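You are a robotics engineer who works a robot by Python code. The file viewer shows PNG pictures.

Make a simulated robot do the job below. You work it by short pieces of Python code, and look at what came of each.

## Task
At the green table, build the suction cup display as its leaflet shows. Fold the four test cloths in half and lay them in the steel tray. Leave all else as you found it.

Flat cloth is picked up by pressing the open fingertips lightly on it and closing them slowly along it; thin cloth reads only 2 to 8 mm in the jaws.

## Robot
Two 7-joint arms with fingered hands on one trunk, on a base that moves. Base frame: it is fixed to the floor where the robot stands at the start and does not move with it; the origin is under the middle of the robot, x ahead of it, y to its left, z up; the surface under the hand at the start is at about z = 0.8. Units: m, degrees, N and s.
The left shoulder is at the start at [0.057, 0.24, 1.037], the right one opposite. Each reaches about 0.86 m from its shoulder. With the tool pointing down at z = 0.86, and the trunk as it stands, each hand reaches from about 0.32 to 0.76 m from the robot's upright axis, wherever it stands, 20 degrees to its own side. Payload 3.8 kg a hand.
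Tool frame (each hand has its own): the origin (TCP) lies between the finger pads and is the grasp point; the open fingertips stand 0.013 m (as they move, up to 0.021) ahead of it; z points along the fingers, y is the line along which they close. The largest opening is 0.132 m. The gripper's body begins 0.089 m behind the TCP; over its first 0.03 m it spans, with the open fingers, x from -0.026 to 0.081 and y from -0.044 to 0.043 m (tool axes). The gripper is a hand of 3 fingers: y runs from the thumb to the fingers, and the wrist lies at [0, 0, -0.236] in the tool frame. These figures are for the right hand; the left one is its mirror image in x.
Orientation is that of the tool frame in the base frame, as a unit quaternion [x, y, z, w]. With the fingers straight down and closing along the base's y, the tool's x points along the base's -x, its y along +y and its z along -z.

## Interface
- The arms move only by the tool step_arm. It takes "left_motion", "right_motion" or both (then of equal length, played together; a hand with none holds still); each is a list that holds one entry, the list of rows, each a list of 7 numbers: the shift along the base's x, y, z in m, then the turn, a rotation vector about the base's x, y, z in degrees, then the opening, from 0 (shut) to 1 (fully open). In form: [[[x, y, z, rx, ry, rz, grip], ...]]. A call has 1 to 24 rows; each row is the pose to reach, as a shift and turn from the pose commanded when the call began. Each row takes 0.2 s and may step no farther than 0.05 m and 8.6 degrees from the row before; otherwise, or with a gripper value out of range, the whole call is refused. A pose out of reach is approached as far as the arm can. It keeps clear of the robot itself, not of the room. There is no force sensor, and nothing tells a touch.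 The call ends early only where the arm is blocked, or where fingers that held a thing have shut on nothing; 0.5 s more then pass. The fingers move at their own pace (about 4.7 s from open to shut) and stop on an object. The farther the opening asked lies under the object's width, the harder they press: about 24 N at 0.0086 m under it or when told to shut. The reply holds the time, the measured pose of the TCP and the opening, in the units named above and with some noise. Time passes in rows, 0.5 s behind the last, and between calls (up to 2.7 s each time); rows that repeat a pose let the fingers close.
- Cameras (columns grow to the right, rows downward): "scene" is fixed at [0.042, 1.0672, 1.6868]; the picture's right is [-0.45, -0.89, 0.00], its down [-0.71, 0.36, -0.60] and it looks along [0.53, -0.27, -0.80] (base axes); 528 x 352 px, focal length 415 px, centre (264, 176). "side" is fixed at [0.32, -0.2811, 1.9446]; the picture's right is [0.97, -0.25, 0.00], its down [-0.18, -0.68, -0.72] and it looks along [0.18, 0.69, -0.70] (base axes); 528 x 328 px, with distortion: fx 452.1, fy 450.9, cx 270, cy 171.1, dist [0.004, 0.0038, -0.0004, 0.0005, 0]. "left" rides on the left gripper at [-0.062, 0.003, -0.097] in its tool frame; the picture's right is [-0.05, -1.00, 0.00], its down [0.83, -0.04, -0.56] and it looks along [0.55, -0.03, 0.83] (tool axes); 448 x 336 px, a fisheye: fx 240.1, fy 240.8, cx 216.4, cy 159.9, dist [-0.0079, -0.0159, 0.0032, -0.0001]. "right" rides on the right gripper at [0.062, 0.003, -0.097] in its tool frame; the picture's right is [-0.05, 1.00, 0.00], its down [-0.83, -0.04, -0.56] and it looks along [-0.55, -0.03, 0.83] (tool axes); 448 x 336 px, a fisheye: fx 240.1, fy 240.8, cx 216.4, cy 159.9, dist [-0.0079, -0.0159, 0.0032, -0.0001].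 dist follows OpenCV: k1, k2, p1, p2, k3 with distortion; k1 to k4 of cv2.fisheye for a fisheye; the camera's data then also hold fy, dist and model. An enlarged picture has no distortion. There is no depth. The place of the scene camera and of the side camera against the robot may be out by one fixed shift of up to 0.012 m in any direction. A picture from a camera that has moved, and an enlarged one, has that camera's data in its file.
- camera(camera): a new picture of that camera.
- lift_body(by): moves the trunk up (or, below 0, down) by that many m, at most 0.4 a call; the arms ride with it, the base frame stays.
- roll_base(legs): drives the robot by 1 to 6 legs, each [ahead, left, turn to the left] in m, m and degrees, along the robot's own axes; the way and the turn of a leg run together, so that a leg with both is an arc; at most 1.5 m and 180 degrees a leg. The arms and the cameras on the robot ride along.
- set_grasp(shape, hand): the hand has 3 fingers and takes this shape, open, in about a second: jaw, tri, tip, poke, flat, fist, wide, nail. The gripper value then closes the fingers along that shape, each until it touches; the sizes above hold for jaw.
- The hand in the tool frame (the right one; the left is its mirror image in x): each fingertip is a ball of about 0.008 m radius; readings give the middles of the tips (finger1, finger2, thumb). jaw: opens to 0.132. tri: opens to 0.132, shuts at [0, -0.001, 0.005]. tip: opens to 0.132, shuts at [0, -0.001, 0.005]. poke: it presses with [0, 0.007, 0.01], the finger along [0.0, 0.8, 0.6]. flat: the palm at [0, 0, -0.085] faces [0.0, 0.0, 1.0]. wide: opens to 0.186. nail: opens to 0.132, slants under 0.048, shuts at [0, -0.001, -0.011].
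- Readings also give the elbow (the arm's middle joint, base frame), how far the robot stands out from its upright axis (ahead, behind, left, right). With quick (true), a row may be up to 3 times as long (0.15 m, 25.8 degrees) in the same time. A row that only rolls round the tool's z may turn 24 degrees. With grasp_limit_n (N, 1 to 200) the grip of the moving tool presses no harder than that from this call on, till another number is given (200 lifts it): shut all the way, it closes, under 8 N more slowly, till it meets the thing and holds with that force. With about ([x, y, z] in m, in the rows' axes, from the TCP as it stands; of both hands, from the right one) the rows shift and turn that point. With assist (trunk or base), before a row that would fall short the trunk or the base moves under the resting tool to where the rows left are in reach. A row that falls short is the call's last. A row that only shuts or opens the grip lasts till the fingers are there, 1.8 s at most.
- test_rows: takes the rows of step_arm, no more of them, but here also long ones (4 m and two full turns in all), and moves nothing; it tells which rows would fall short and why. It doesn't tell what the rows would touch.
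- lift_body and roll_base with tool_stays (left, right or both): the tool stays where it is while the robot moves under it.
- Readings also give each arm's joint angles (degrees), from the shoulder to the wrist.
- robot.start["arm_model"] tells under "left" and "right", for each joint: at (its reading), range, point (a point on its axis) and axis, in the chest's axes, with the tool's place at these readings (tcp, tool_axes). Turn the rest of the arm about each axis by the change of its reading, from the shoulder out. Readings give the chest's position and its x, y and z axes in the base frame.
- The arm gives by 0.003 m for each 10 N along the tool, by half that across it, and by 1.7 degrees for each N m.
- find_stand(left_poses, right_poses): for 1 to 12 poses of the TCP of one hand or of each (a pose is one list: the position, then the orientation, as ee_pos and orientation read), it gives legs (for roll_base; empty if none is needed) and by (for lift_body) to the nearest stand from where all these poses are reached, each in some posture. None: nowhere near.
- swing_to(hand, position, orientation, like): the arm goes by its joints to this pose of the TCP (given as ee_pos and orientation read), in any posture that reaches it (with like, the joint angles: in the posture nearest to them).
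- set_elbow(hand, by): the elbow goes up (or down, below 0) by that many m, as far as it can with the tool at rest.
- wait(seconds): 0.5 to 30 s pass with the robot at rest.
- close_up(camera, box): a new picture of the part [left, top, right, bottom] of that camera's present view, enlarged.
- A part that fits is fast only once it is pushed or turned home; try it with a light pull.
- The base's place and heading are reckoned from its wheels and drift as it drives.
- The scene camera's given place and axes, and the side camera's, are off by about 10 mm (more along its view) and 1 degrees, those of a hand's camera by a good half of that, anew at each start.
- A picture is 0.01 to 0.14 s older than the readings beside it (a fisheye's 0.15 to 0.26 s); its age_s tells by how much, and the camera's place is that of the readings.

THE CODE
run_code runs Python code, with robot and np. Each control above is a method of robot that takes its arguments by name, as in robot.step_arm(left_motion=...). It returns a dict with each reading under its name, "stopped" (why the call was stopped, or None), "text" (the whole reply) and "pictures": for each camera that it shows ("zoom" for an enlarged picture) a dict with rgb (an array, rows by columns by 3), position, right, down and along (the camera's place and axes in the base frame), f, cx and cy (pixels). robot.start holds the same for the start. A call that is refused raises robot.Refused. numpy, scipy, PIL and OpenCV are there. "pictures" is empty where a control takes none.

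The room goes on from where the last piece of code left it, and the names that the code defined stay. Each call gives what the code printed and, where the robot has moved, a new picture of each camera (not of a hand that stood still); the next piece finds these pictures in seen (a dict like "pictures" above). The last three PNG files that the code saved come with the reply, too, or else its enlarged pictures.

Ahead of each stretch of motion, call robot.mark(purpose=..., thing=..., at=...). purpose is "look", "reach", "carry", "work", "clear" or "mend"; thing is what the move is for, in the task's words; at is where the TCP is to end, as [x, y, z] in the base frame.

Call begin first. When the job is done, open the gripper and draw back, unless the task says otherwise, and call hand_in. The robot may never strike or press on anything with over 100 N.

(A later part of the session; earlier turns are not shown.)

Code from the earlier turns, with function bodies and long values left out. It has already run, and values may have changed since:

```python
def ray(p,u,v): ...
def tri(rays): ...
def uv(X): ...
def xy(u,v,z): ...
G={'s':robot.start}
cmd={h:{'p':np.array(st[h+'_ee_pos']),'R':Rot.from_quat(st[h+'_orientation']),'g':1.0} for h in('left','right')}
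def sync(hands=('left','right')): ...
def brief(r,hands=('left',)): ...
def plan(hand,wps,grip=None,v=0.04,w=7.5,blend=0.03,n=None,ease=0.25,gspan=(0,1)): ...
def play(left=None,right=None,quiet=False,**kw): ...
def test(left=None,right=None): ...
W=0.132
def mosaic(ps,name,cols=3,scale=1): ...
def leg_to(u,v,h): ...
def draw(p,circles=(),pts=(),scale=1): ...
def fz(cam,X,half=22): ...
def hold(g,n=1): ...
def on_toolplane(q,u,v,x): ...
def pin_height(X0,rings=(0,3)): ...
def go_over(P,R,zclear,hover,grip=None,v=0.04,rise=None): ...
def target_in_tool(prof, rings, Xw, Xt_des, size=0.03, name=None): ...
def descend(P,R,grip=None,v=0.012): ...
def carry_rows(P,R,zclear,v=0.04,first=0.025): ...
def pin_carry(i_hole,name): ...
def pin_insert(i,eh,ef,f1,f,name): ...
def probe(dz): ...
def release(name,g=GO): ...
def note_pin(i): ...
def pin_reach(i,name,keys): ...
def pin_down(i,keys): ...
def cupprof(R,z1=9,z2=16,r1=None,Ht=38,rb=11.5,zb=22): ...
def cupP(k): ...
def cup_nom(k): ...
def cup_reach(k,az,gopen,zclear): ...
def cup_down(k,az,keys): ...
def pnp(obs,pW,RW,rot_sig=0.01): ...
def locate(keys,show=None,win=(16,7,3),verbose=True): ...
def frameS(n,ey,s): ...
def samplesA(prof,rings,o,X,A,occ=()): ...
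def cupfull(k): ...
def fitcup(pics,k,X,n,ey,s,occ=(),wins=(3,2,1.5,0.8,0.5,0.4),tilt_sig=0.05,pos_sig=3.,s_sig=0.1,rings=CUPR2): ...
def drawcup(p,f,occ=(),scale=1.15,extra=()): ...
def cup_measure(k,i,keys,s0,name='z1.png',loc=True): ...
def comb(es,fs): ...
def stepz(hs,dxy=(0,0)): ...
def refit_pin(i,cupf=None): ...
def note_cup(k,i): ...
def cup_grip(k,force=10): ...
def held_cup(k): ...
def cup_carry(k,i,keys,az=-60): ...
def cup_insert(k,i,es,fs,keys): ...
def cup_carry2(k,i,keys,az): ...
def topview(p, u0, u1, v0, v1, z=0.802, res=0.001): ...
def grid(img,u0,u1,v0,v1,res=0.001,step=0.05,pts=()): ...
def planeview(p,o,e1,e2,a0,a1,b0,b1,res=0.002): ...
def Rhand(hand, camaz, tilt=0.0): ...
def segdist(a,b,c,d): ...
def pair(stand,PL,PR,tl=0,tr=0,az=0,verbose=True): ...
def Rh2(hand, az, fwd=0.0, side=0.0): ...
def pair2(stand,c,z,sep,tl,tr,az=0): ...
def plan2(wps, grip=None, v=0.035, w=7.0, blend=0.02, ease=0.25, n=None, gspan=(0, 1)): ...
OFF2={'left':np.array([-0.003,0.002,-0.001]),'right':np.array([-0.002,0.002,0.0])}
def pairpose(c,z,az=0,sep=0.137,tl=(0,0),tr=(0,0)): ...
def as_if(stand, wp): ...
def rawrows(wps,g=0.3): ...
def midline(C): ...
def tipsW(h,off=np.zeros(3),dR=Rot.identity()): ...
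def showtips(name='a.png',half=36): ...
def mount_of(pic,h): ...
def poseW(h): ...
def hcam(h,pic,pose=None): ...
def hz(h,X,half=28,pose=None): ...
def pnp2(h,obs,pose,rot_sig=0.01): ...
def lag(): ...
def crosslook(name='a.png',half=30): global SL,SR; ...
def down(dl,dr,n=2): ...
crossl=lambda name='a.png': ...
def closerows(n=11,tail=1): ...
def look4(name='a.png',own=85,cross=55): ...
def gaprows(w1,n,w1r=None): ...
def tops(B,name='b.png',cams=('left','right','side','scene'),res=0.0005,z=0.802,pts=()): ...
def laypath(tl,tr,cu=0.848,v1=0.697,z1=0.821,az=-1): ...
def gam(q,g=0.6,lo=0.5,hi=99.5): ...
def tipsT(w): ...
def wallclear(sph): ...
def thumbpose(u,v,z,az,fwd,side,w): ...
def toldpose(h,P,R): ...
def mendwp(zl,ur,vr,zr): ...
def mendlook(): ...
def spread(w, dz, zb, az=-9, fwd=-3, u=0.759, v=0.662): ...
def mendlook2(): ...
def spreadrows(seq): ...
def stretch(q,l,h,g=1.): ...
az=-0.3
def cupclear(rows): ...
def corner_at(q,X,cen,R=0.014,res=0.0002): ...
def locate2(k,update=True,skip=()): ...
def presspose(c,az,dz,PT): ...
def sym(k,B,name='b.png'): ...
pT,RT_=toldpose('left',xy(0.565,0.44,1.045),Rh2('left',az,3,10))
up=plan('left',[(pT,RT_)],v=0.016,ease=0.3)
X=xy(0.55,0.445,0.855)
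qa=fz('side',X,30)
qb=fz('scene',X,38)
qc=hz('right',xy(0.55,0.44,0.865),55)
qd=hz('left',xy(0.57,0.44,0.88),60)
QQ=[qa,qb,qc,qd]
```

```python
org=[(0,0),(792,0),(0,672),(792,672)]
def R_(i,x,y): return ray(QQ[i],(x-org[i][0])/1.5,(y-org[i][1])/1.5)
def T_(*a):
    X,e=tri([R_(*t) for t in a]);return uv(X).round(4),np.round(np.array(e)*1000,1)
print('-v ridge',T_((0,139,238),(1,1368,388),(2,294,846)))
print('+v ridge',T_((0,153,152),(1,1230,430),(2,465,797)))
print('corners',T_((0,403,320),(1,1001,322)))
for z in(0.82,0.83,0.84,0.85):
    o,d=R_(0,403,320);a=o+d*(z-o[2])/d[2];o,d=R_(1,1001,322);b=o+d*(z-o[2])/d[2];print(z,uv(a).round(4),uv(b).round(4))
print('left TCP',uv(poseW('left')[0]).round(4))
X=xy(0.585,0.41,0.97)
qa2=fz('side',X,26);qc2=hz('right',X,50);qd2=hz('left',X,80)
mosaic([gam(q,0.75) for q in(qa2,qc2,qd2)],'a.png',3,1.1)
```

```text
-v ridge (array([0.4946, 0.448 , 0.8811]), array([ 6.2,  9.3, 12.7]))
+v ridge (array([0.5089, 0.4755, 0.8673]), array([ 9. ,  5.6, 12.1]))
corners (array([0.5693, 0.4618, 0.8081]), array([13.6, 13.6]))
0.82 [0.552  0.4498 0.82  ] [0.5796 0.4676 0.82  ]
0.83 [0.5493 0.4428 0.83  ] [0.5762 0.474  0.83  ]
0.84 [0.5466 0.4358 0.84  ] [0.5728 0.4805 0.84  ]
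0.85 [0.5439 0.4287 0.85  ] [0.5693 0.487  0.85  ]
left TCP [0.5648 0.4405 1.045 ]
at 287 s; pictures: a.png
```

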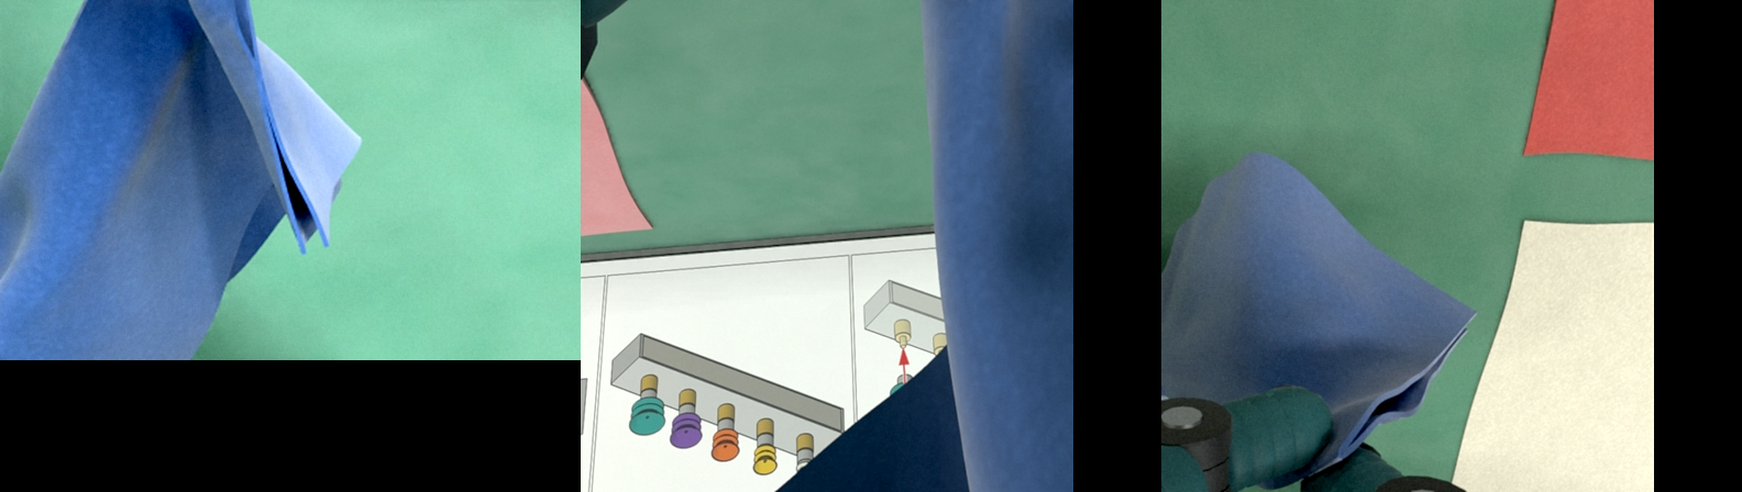

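```python
print('mid ridge',T_((0,139,238),(1,1368,388),(2,465,797)))
print('+v ridge',T_((0,153,152),(1,1230,430)))
print('-v bend',T_((0,215,303),(2,294,846)),T_((0,300,323),(2,294,846)),T_((0,403,320),(2,294,846)))
X=xy(0.55,0.445,0.855)
qa=fz('side',X,30);qb=fz('scene',X,38);qc=hz('right',xy(0.55,0.44,0.865),55);qd=hz('left',xy(0.57,0.44,0.88),60)
print([float(np.abs(a['rgb'].astype(float)-b['rgb']).mean()) for a,b in zip((qa,qb,qc,qd),QQ)])
mosaic([gam(q,0.75) for q in(qa,qb,qc,qd)],'a.png',2,1.5)
```

```text
mid ridge (array([0.4939, 0.459 , 0.8786]), array([1.7, 1.2, 2.2]))
+v ridge (array([0.5086, 0.4842, 0.8708]), array([0.9, 0.9]))
-v bend (array([0.5024, 0.4349, 0.8767]), array([1.1, 1.1])) (array([0.5217, 0.4344, 0.8584]), array([1.4, 1.4])) (array([0.5462, 0.4357, 0.8384]), array([1.2, 1.2]))
[1.8056941364868193, 2.0355454401974287, 7.9960638552295915, 2.3656263286564627]
at 287 s; pictures: a.png
```

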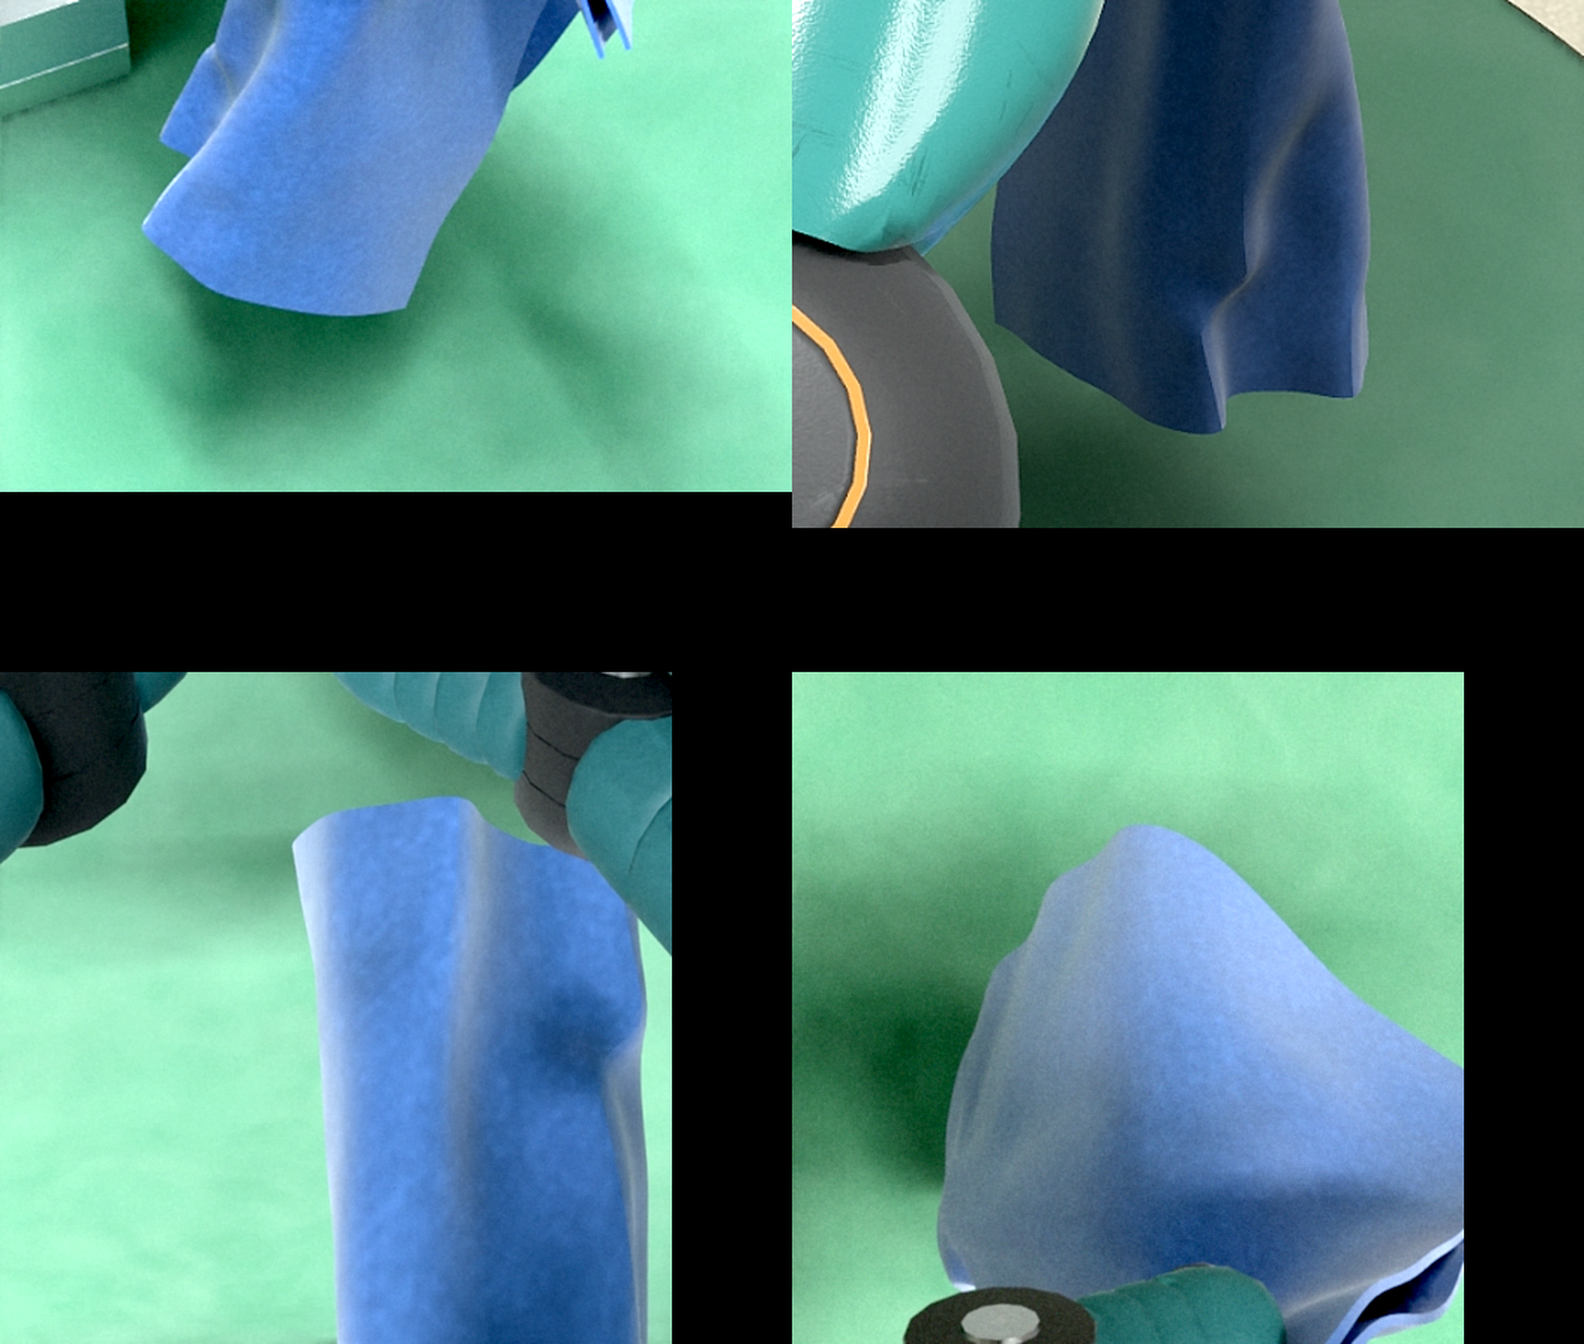

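```python
Rg=Rh2('right',-16,45,0);zg=Rg.apply([0,0,1]);Pg=xy(0.531,0.457,0.881)-0.004*zg
w1=toldpose('right',Pg-0.07*zg+xy(-0.012,0,-0.004),Rg);w2=toldpose('right',Pg,Rg)
GO=0.08/W
r1=plan('right',[w1],grip=GO,n=13,ease=0.2)
print(uv(w1[0]).round(3),uv(Pg+Rg.apply([0,0,-0.236])).round(3))
full=r1+[[float(x) for x in np.r_[w2[0]-cmd['right']['p'],r1[-1][3:6],GO]]]
print(cupclear({'right':full}),test(right=full))
robot.mark(purpose='mend',thing='blue test cloth (take its fold again at the lower end)',at=[float(x) for x in w2[0]])
```

```text
[0.477 0.466 0.931] [0.368 0.504 1.051]
[np.float64(0.032)] True
at 287 s; pictures: scene, side
```

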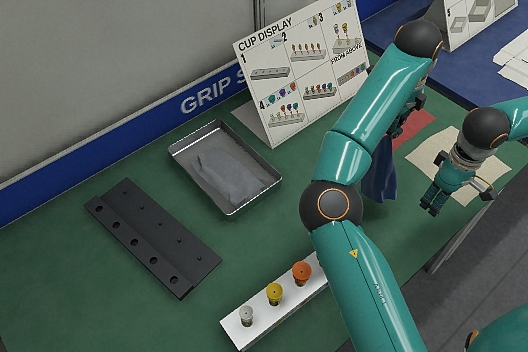

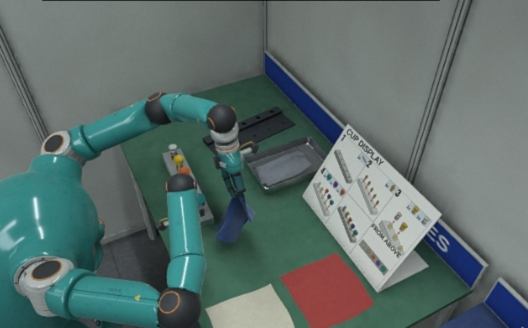

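```python
R1=Rh2('right',-14,30,0)
w1=toldpose('right',xy(0.475,0.468,0.912),R1)
r1=plan('right',[w1],grip=GO,n=13,ease=0.2)
print(cupclear({'right':r1}))
if test(right=r1):
    r=play(right=r1);lag()
    X=xy(0.53,0.46,0.875)
    QQ=[fz('side',X,34),fz('scene',X,42),hz('right',X,110),hz('left',X,70)]
    T=Pg+Rg.apply(tipsT(0.05))
    mosaic([draw(gam(q,0.75),pts=list(T)) for q in QQ],'a.png',2,1.5)
```

```text
[np.float64(0.046)]
t 289.7 stopped None | right p [0.3635 0.5613 0.9139] (cmd [0.3634 0.5616 0.9138]) z-axis [ 0.5   -0.006 -0.866] w 0.0798 q [126  54 -72 129  76 -96  13] elbow(uv) [0.34 0.19 1.12] | base [-0.1029, 0.6136, 0.1] chest [-0.0559, 0.6137, 1.036]
left lag mm [-0.4   0.33  0.28] tips [[-11.7, 6.5, 4.7], [11.4, -2.3, -0.1], [0.5, -3.6, 1.7]] w 0.0
right lag mm [ 0.06 -0.34  0.1 ] tips [[12.6, 48.0, 6.0], [-11.5, 47.9, 7.1], [0.7, -49.8, 5.9]] w 0.0798
at 290 s; pictures: scene, right, side, a.png
```

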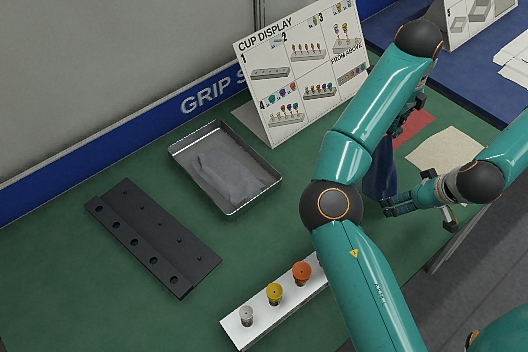

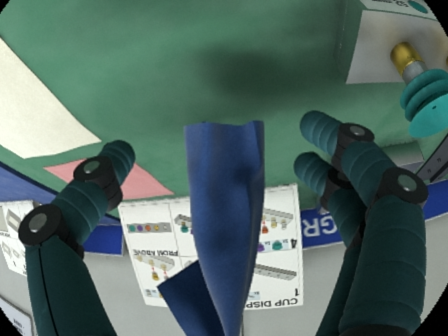

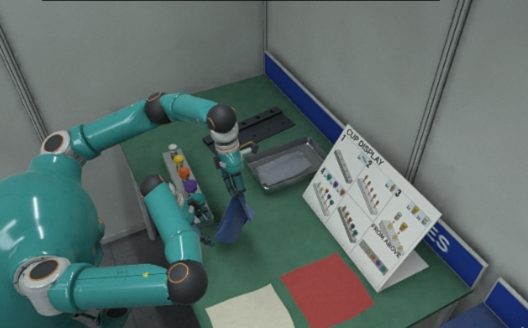

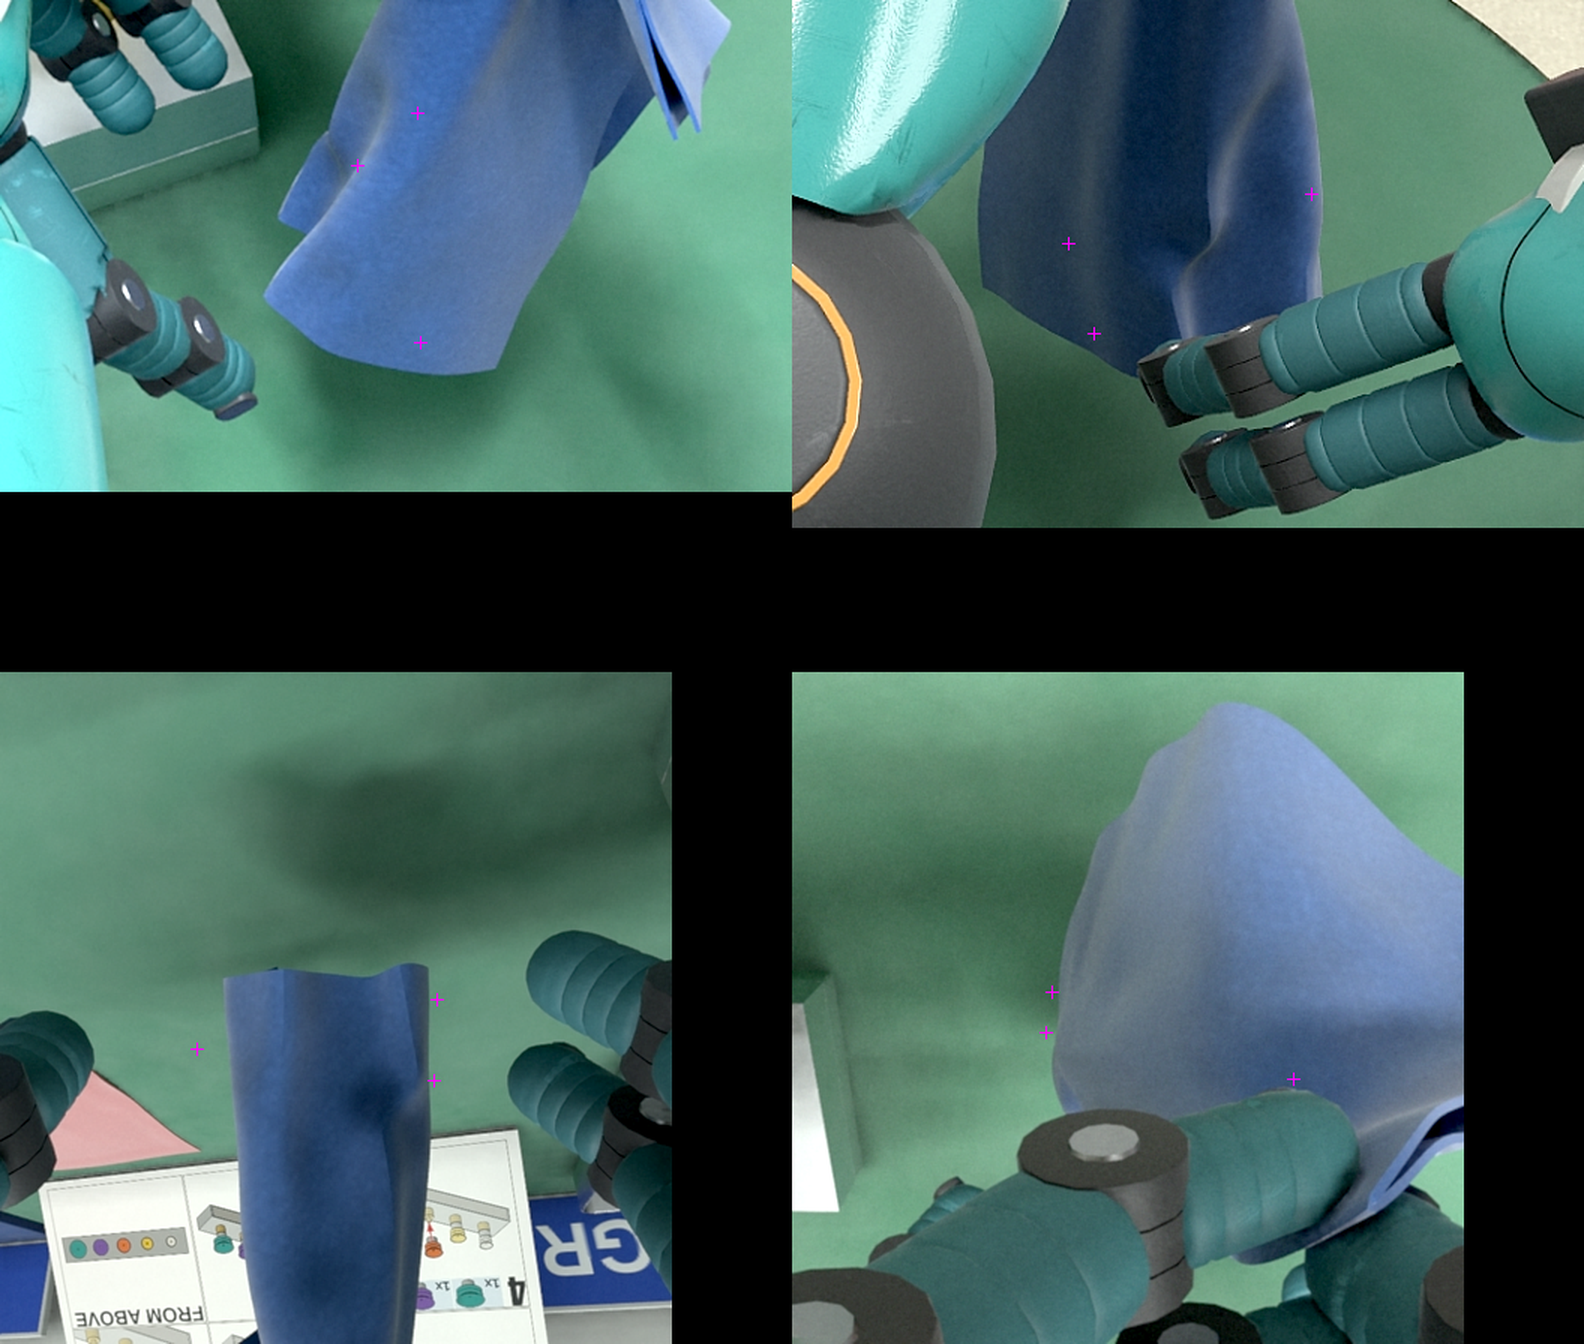

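```python
Pg2=Pg+xy(0.001,0.003,0)
w2=toldpose('right',Pg2,Rg)
r2=plan('right',[w2],v=0.016,w=4,ease=0.3)
e=r2[-1][:6]
r2+=[e+[0.03/W],e+[0.]]
print(len(r2),cupclear({'right':r2}))
if test(right=r2):
    r=play(right=r2);lag()
    X=xy(0.53,0.46,0.875)
    QQ=[fz('side',X,34),fz('scene',X,42),hz('right',X,110),hz('left',X,70)]
    mosaic([gam(q,0.75) for q in QQ],'a.png',2,1.5)
```

```text
8 [np.float64(0.028)]
t 293.1 stopped None | right p [0.4174 0.5671 0.8857] (cmd [0.4179 0.5671 0.8856]) z-axis [ 0.707 -0.033 -0.707] w 0.0139 q [122  50 -81 128  52 -97  17] elbow(uv) [0.35 0.21 1.09] | base [-0.1029, 0.6136, 0.1] chest [-0.0559, 0.6137, 1.036]
left lag mm [-0.38  0.42  0.28] tips [[-11.7, 6.5, 4.7], [11.4, -2.3, -0.1], [0.5, -3.6, 1.7]] w 0.0
right lag mm [-0.44  0.13  0.08] tips [[11.9, 7.8, 1.4], [-12.1, 7.9, 2.2], [0.6, -4.0, -1.9]] w 0.0139
at 294 s; pictures: scene, right, side, a.png
```

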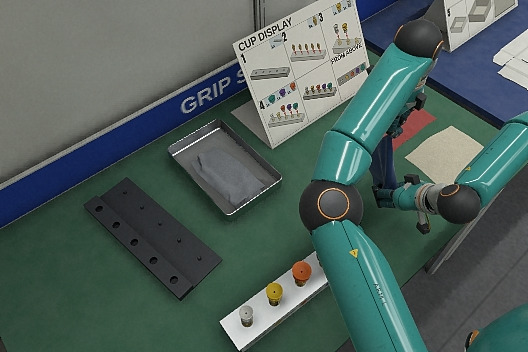

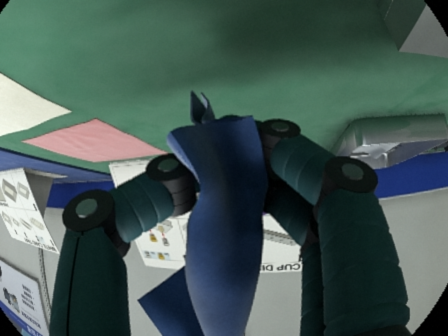

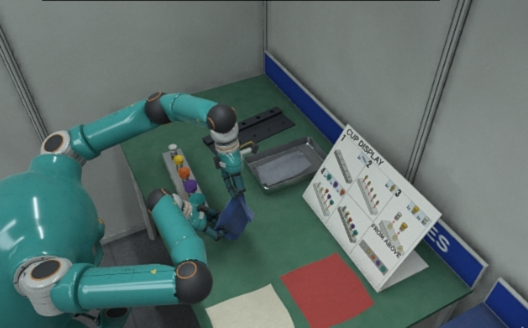

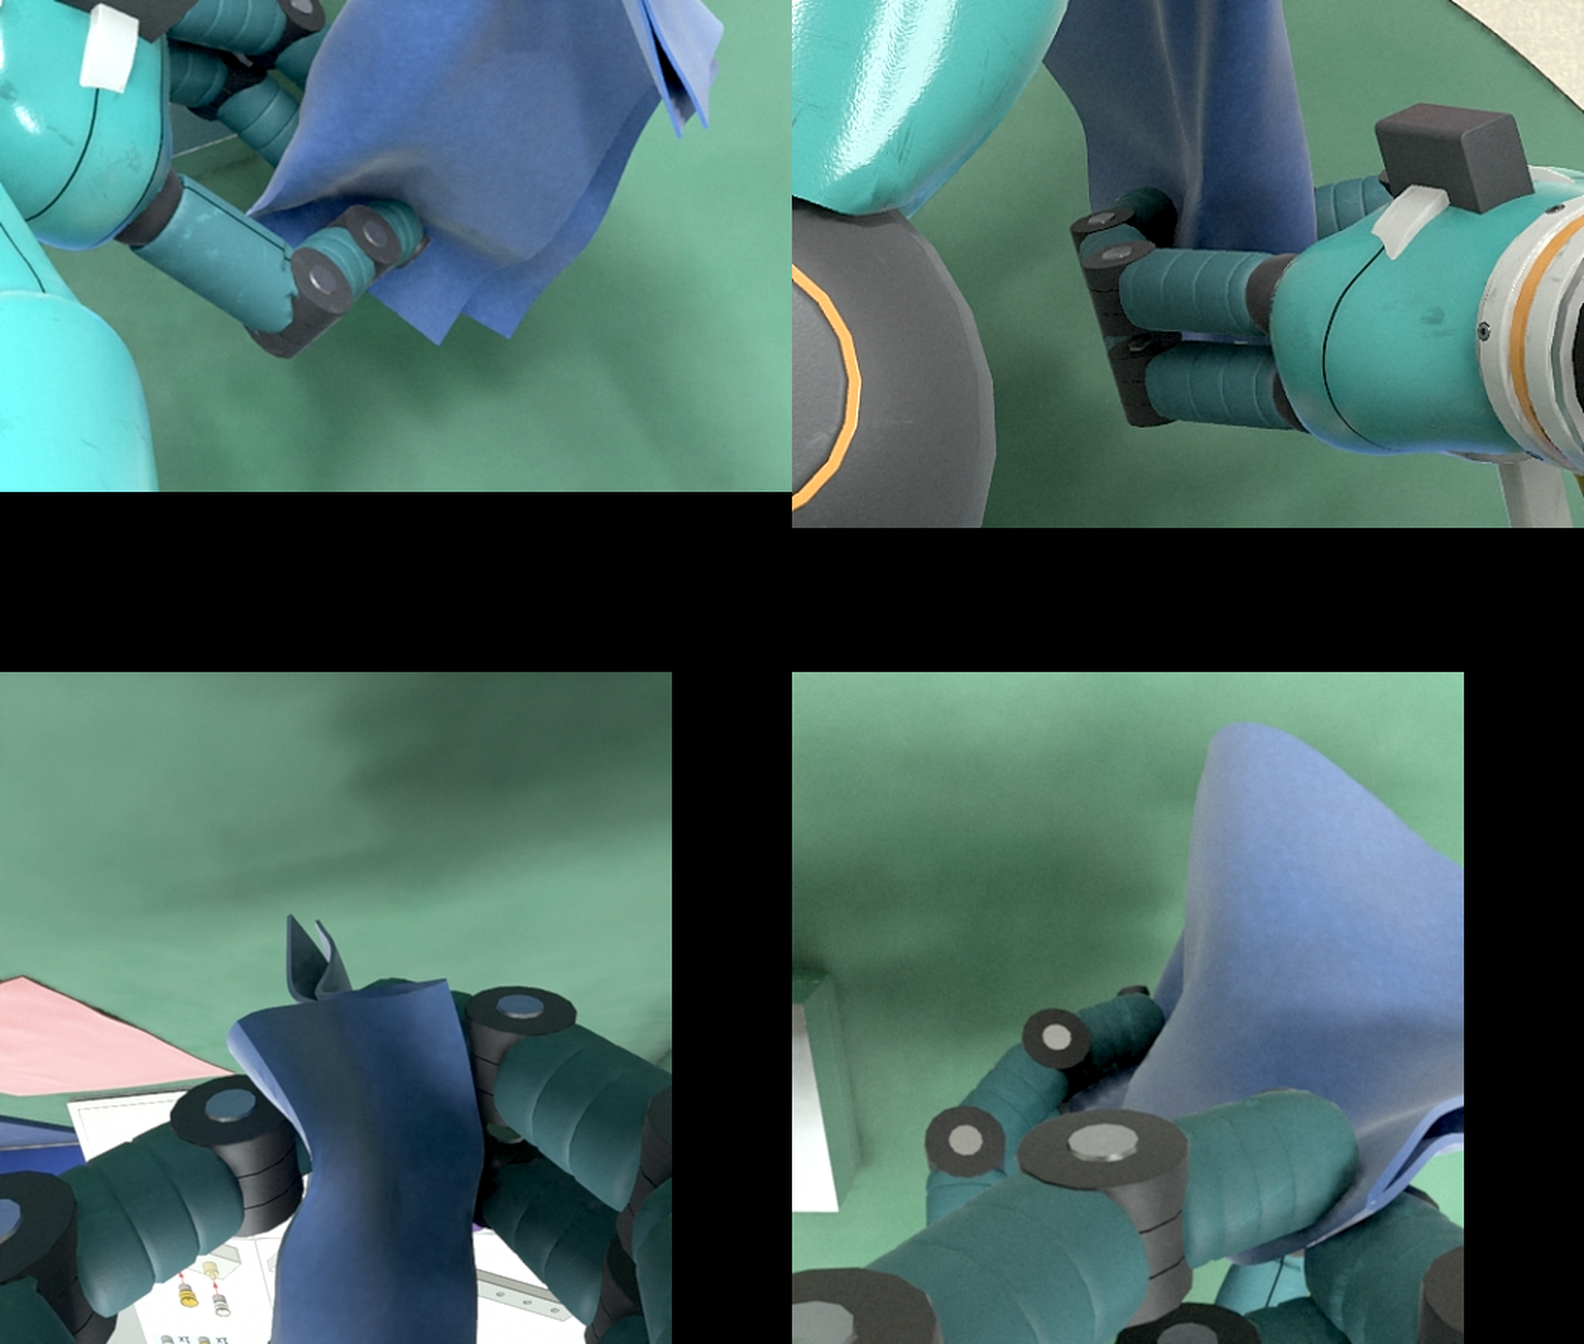

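```python
def pair3(c,zl,zr,dv=0,az=0,sep=0.152,**T):
    a=pairpose((c[0],c[1]+dv/2),zl,az,sep,**T);b=pairpose((c[0],c[1]-dv/2),zr,az,sep,**T);return a[:2]+b[2:]
TC=dict(tl=(2,9),tr=(5,-4))
wp=pair3((0.569,0.445),0.965,0.932,0,0,0.150,**TC)
mid=toldpose('left',xy(0.612,0.443,1.015),Rh2('left',0,2.5,9.5))+toldpose('right',xy(0.505,0.452,0.904),Rh2('right',-8,26,-2))
rows=plan2([mid,wp],v=0.015,w=5,ease=0.25,blend=0.02)
print(len(rows['left']),cupclear(rows),[round(float(np.linalg.norm(cmd['left']['p']+OFF2['left']+a[:3]-cmd['right']['p']-OFF2['right']-b[:3])),3) for a,b in zip(rows['left'],rows['right'])])
if test(**rows):
    robot.mark(purpose='work',thing='blue test cloth (hold it folded in half by its midline)',at=[float(x) for x in wp[0]])
    r=play(**rows);lag();look4(own=120,cross=90)
    X=xy(0.57,0.445,0.92)
    mosaic([gam(fz('side',X,60),0.8),gam(fz('scene',X,70),0.8)],'b.png',2,1.4)
```

```text
12 [np.float64(0.171), np.float64(0.066)] [0.165, 0.161, 0.157, 0.154, 0.152, 0.151, 0.149, 0.147, 0.148, 0.15, 0.153, 0.154]
t 299.3 stopped None | left p [0.5274 0.5813 0.9647] (cmd [0.5279 0.5812 0.9648]) z-axis [ 0.06  -0.142 -0.988] w 0.0000 q [132  28 -69  48 -84  96 -27] elbow(uv) [0.48 0.72 1.12] | right p [0.3864 0.5444 0.934 ] (cmd [0.3869 0.5446 0.9339]) z-axis [ 0.072  0.091 -0.993] w 0.0038 q [124  58 -68 106 102 -93 -26] elbow(uv) [0.33 0.17 1.12] | base [-0.1029, 0.6136, 0.1] chest [-0.0559, 0.6136, 1.0369]
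left lag mm [-0.43  0.23 -0.06] tips [[-11.7, 6.5, 4.7], [11.4, -2.3, -0.1], [0.5, -3.6, 1.7]] w 0.0
right lag mm [-0.54 -0.05  0.13] tips [[11.6, 7.8, 4.3], [-12.0, 7.6, 3.8], [0.5, -4.1, -1.1]] w 0.0038
at 301 s; pictures: scene, right, left, side, a.png, b.png
```

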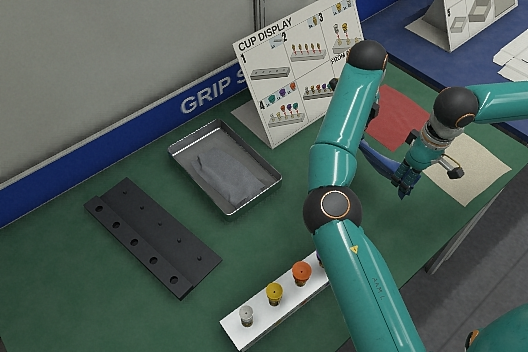

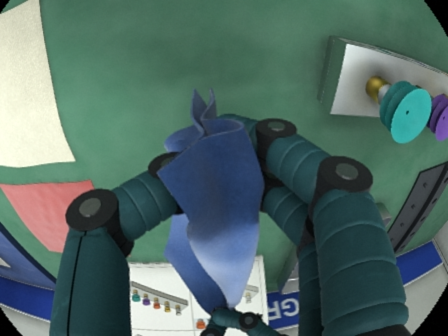

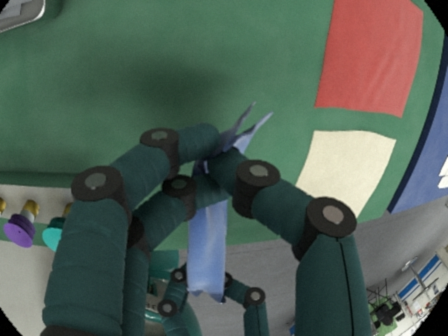

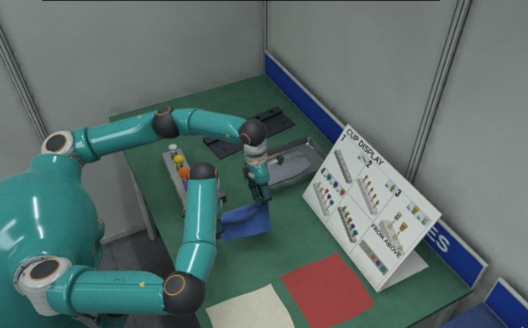

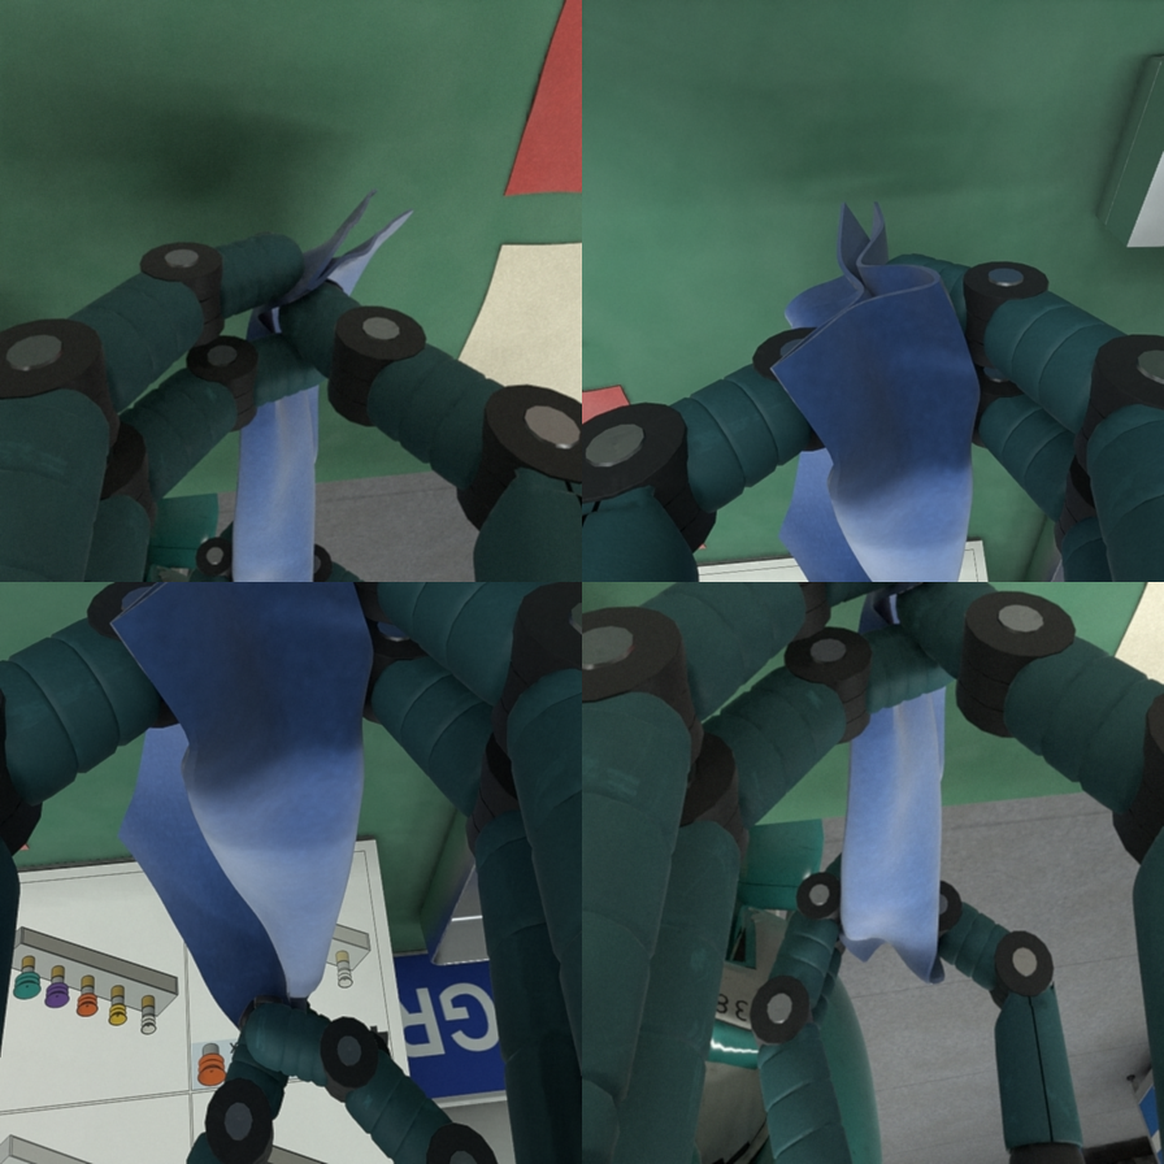

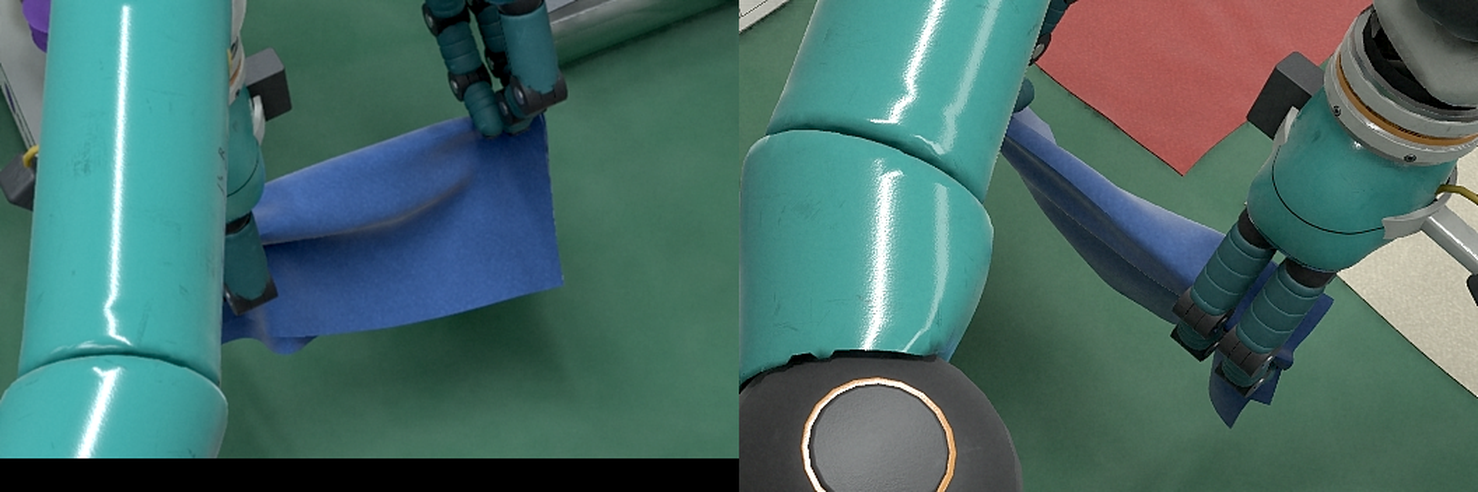

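```python
leg=leg_to(0.195,0.645,-13.2);leg[2]=0.0;print(leg)
robot.mark(purpose='carry',thing='folded blue test cloth to the steel tray',at=[float(x) for x in xy(0.937,0.715,0.827)])
r=robot.roll_base(legs=[leg]);G['s']=r;sync();brief(r,('left','right'))
bx,by,bh=r['robot x, y, heading'];print(uv([bx,by,0]),bh-13.3,uv(poseW('left')[0]),uv(poseW('right')[0]),r['left_width'],r['right_width'])
showtips(half=36)
```

```text
[0.14439048462795537, 0.058708152301921994, 0.0]
t 302.9 stopped None | left p [0.6703 0.6399 0.9651] (cmd [0.6703 0.6399 0.9651]) z-axis [ 0.062 -0.141 -0.988] w 0.0000 q [132  28 -69  48 -84  96 -27] elbow(uv) [0.64 0.75 1.12] | right p [0.5291 0.6032 0.9341] (cmd [0.5291 0.6032 0.9341]) z-axis [ 0.066  0.09  -0.994] w 0.0038 q [124  58 -68 105 102 -93 -27] elbow(uv) [0.48 0.2  1.12] | base [0.0385, 0.6733, 0.0] chest [0.087, 0.6732, 1.037]
[0.1924 0.6464 0.    ] -13.3 [0.7961 0.4704 0.9652] [0.6459 0.4703 0.9323] 0.0 0.0038
at 303 s; pictures: scene, right, left, side, a.png
```

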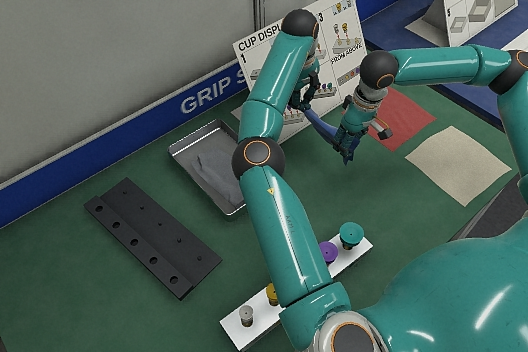

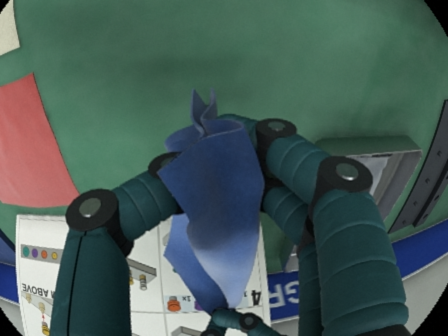

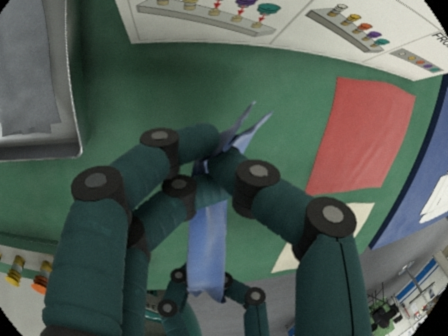

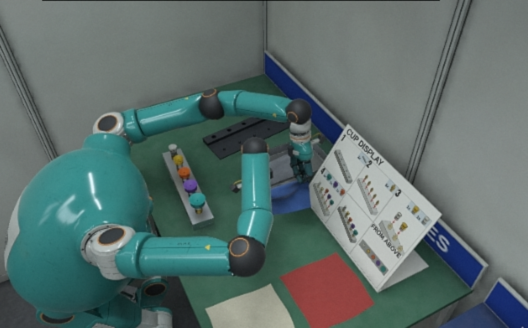

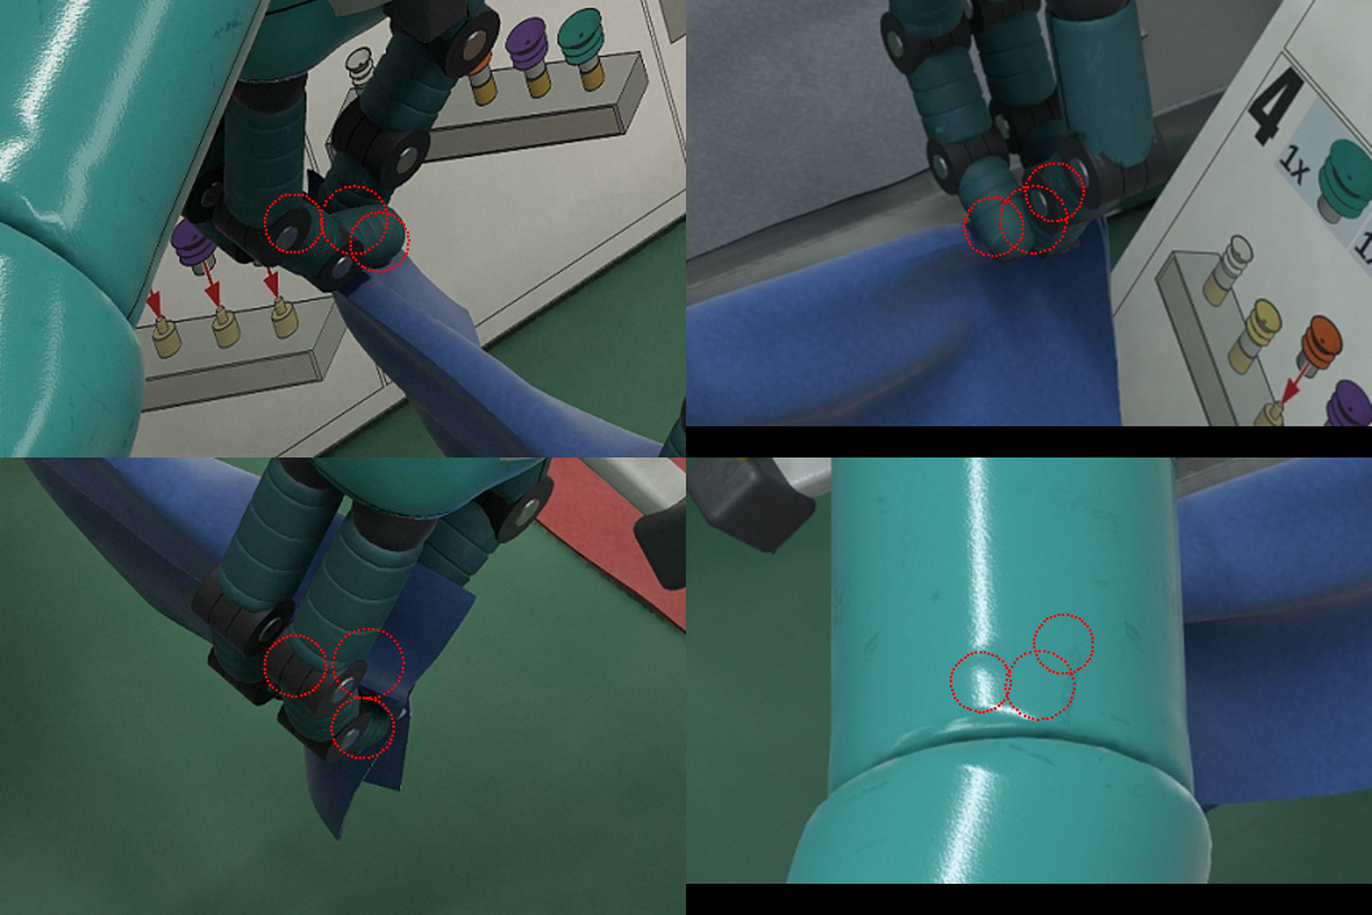

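```python
def lay2(cu,vl,zl,vr,zr,sep=0.150,**T):
    a=pairpose((cu,vl),zl,0,sep,**T);b=pairpose((cu,vr),zr,0,sep,**T);return a[:2]+b[2:]
TY=dict(tl=(5,12),tr=(5,-6));cu=0.862
A=[lay2(0.735,0.545,0.958,0.54,0.925,tl=(3,10),tr=(5,-5)),lay2(0.785,0.615,0.952,0.605,0.92,**TY),lay2(cu-0.004,0.642,0.94,0.625,0.908,**TY),lay2(cu,0.648,0.905,0.626,0.874,**TY)]
Bp=[lay2(cu,0.667,0.876,0.633,0.852,**TY),lay2(cu,0.693,0.847,0.650,0.837,**TY),lay2(cu,0.716,0.828,0.670,0.829,**TY)]
rows=plan2(A,v=0.024,ease=0.22,blend=0.025)
print(len(rows['left']),test(**rawrows(A+Bp,0.)))
if test(**rows):
    r=play(**rows);lag();look4(own=120,cross=90)
    mosaic([fz('side',xy(0.85,0.65,0.84),60),fz('scene',xy(0.85,0.65,0.84),60)],'b.png',2,1.4)
```

```text
15 True
t 309.9 stopped None | left p [0.767  0.8467 0.9041] (cmd [0.7663 0.8461 0.9047]) z-axis [ 0.122 -0.172 -0.978] w 0.0000 q [122  41 -68  34 -87  90 -56] elbow(uv) [0.66 0.83 1.08] | right p [0.6313 0.7883 0.8757] (cmd [0.6304 0.7881 0.8759]) z-axis [ 0.063  0.118 -0.991] w 0.0038 q [126  19 -72  53  93 -88 -42] elbow(uv) [0.55 0.4  1.08] | base [0.0388, 0.6734, 0.0] chest [0.0878, 0.6733, 1.0378]
left lag mm [ 0.79  0.4  -0.61] tips [[-12.2, 7.8, 4.8], [11.4, -2.3, -0.1], [0.5, -3.6, 1.7]] w 0.0
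right lag mm [ 0.9  -0.03 -0.2 ] tips [[11.6, 7.8, 4.3], [-12.0, 7.6, 3.8], [0.5, -4.1, -1.1]] w 0.0038
at 311 s; pictures: scene, right, left, side, a.png, b.png
```

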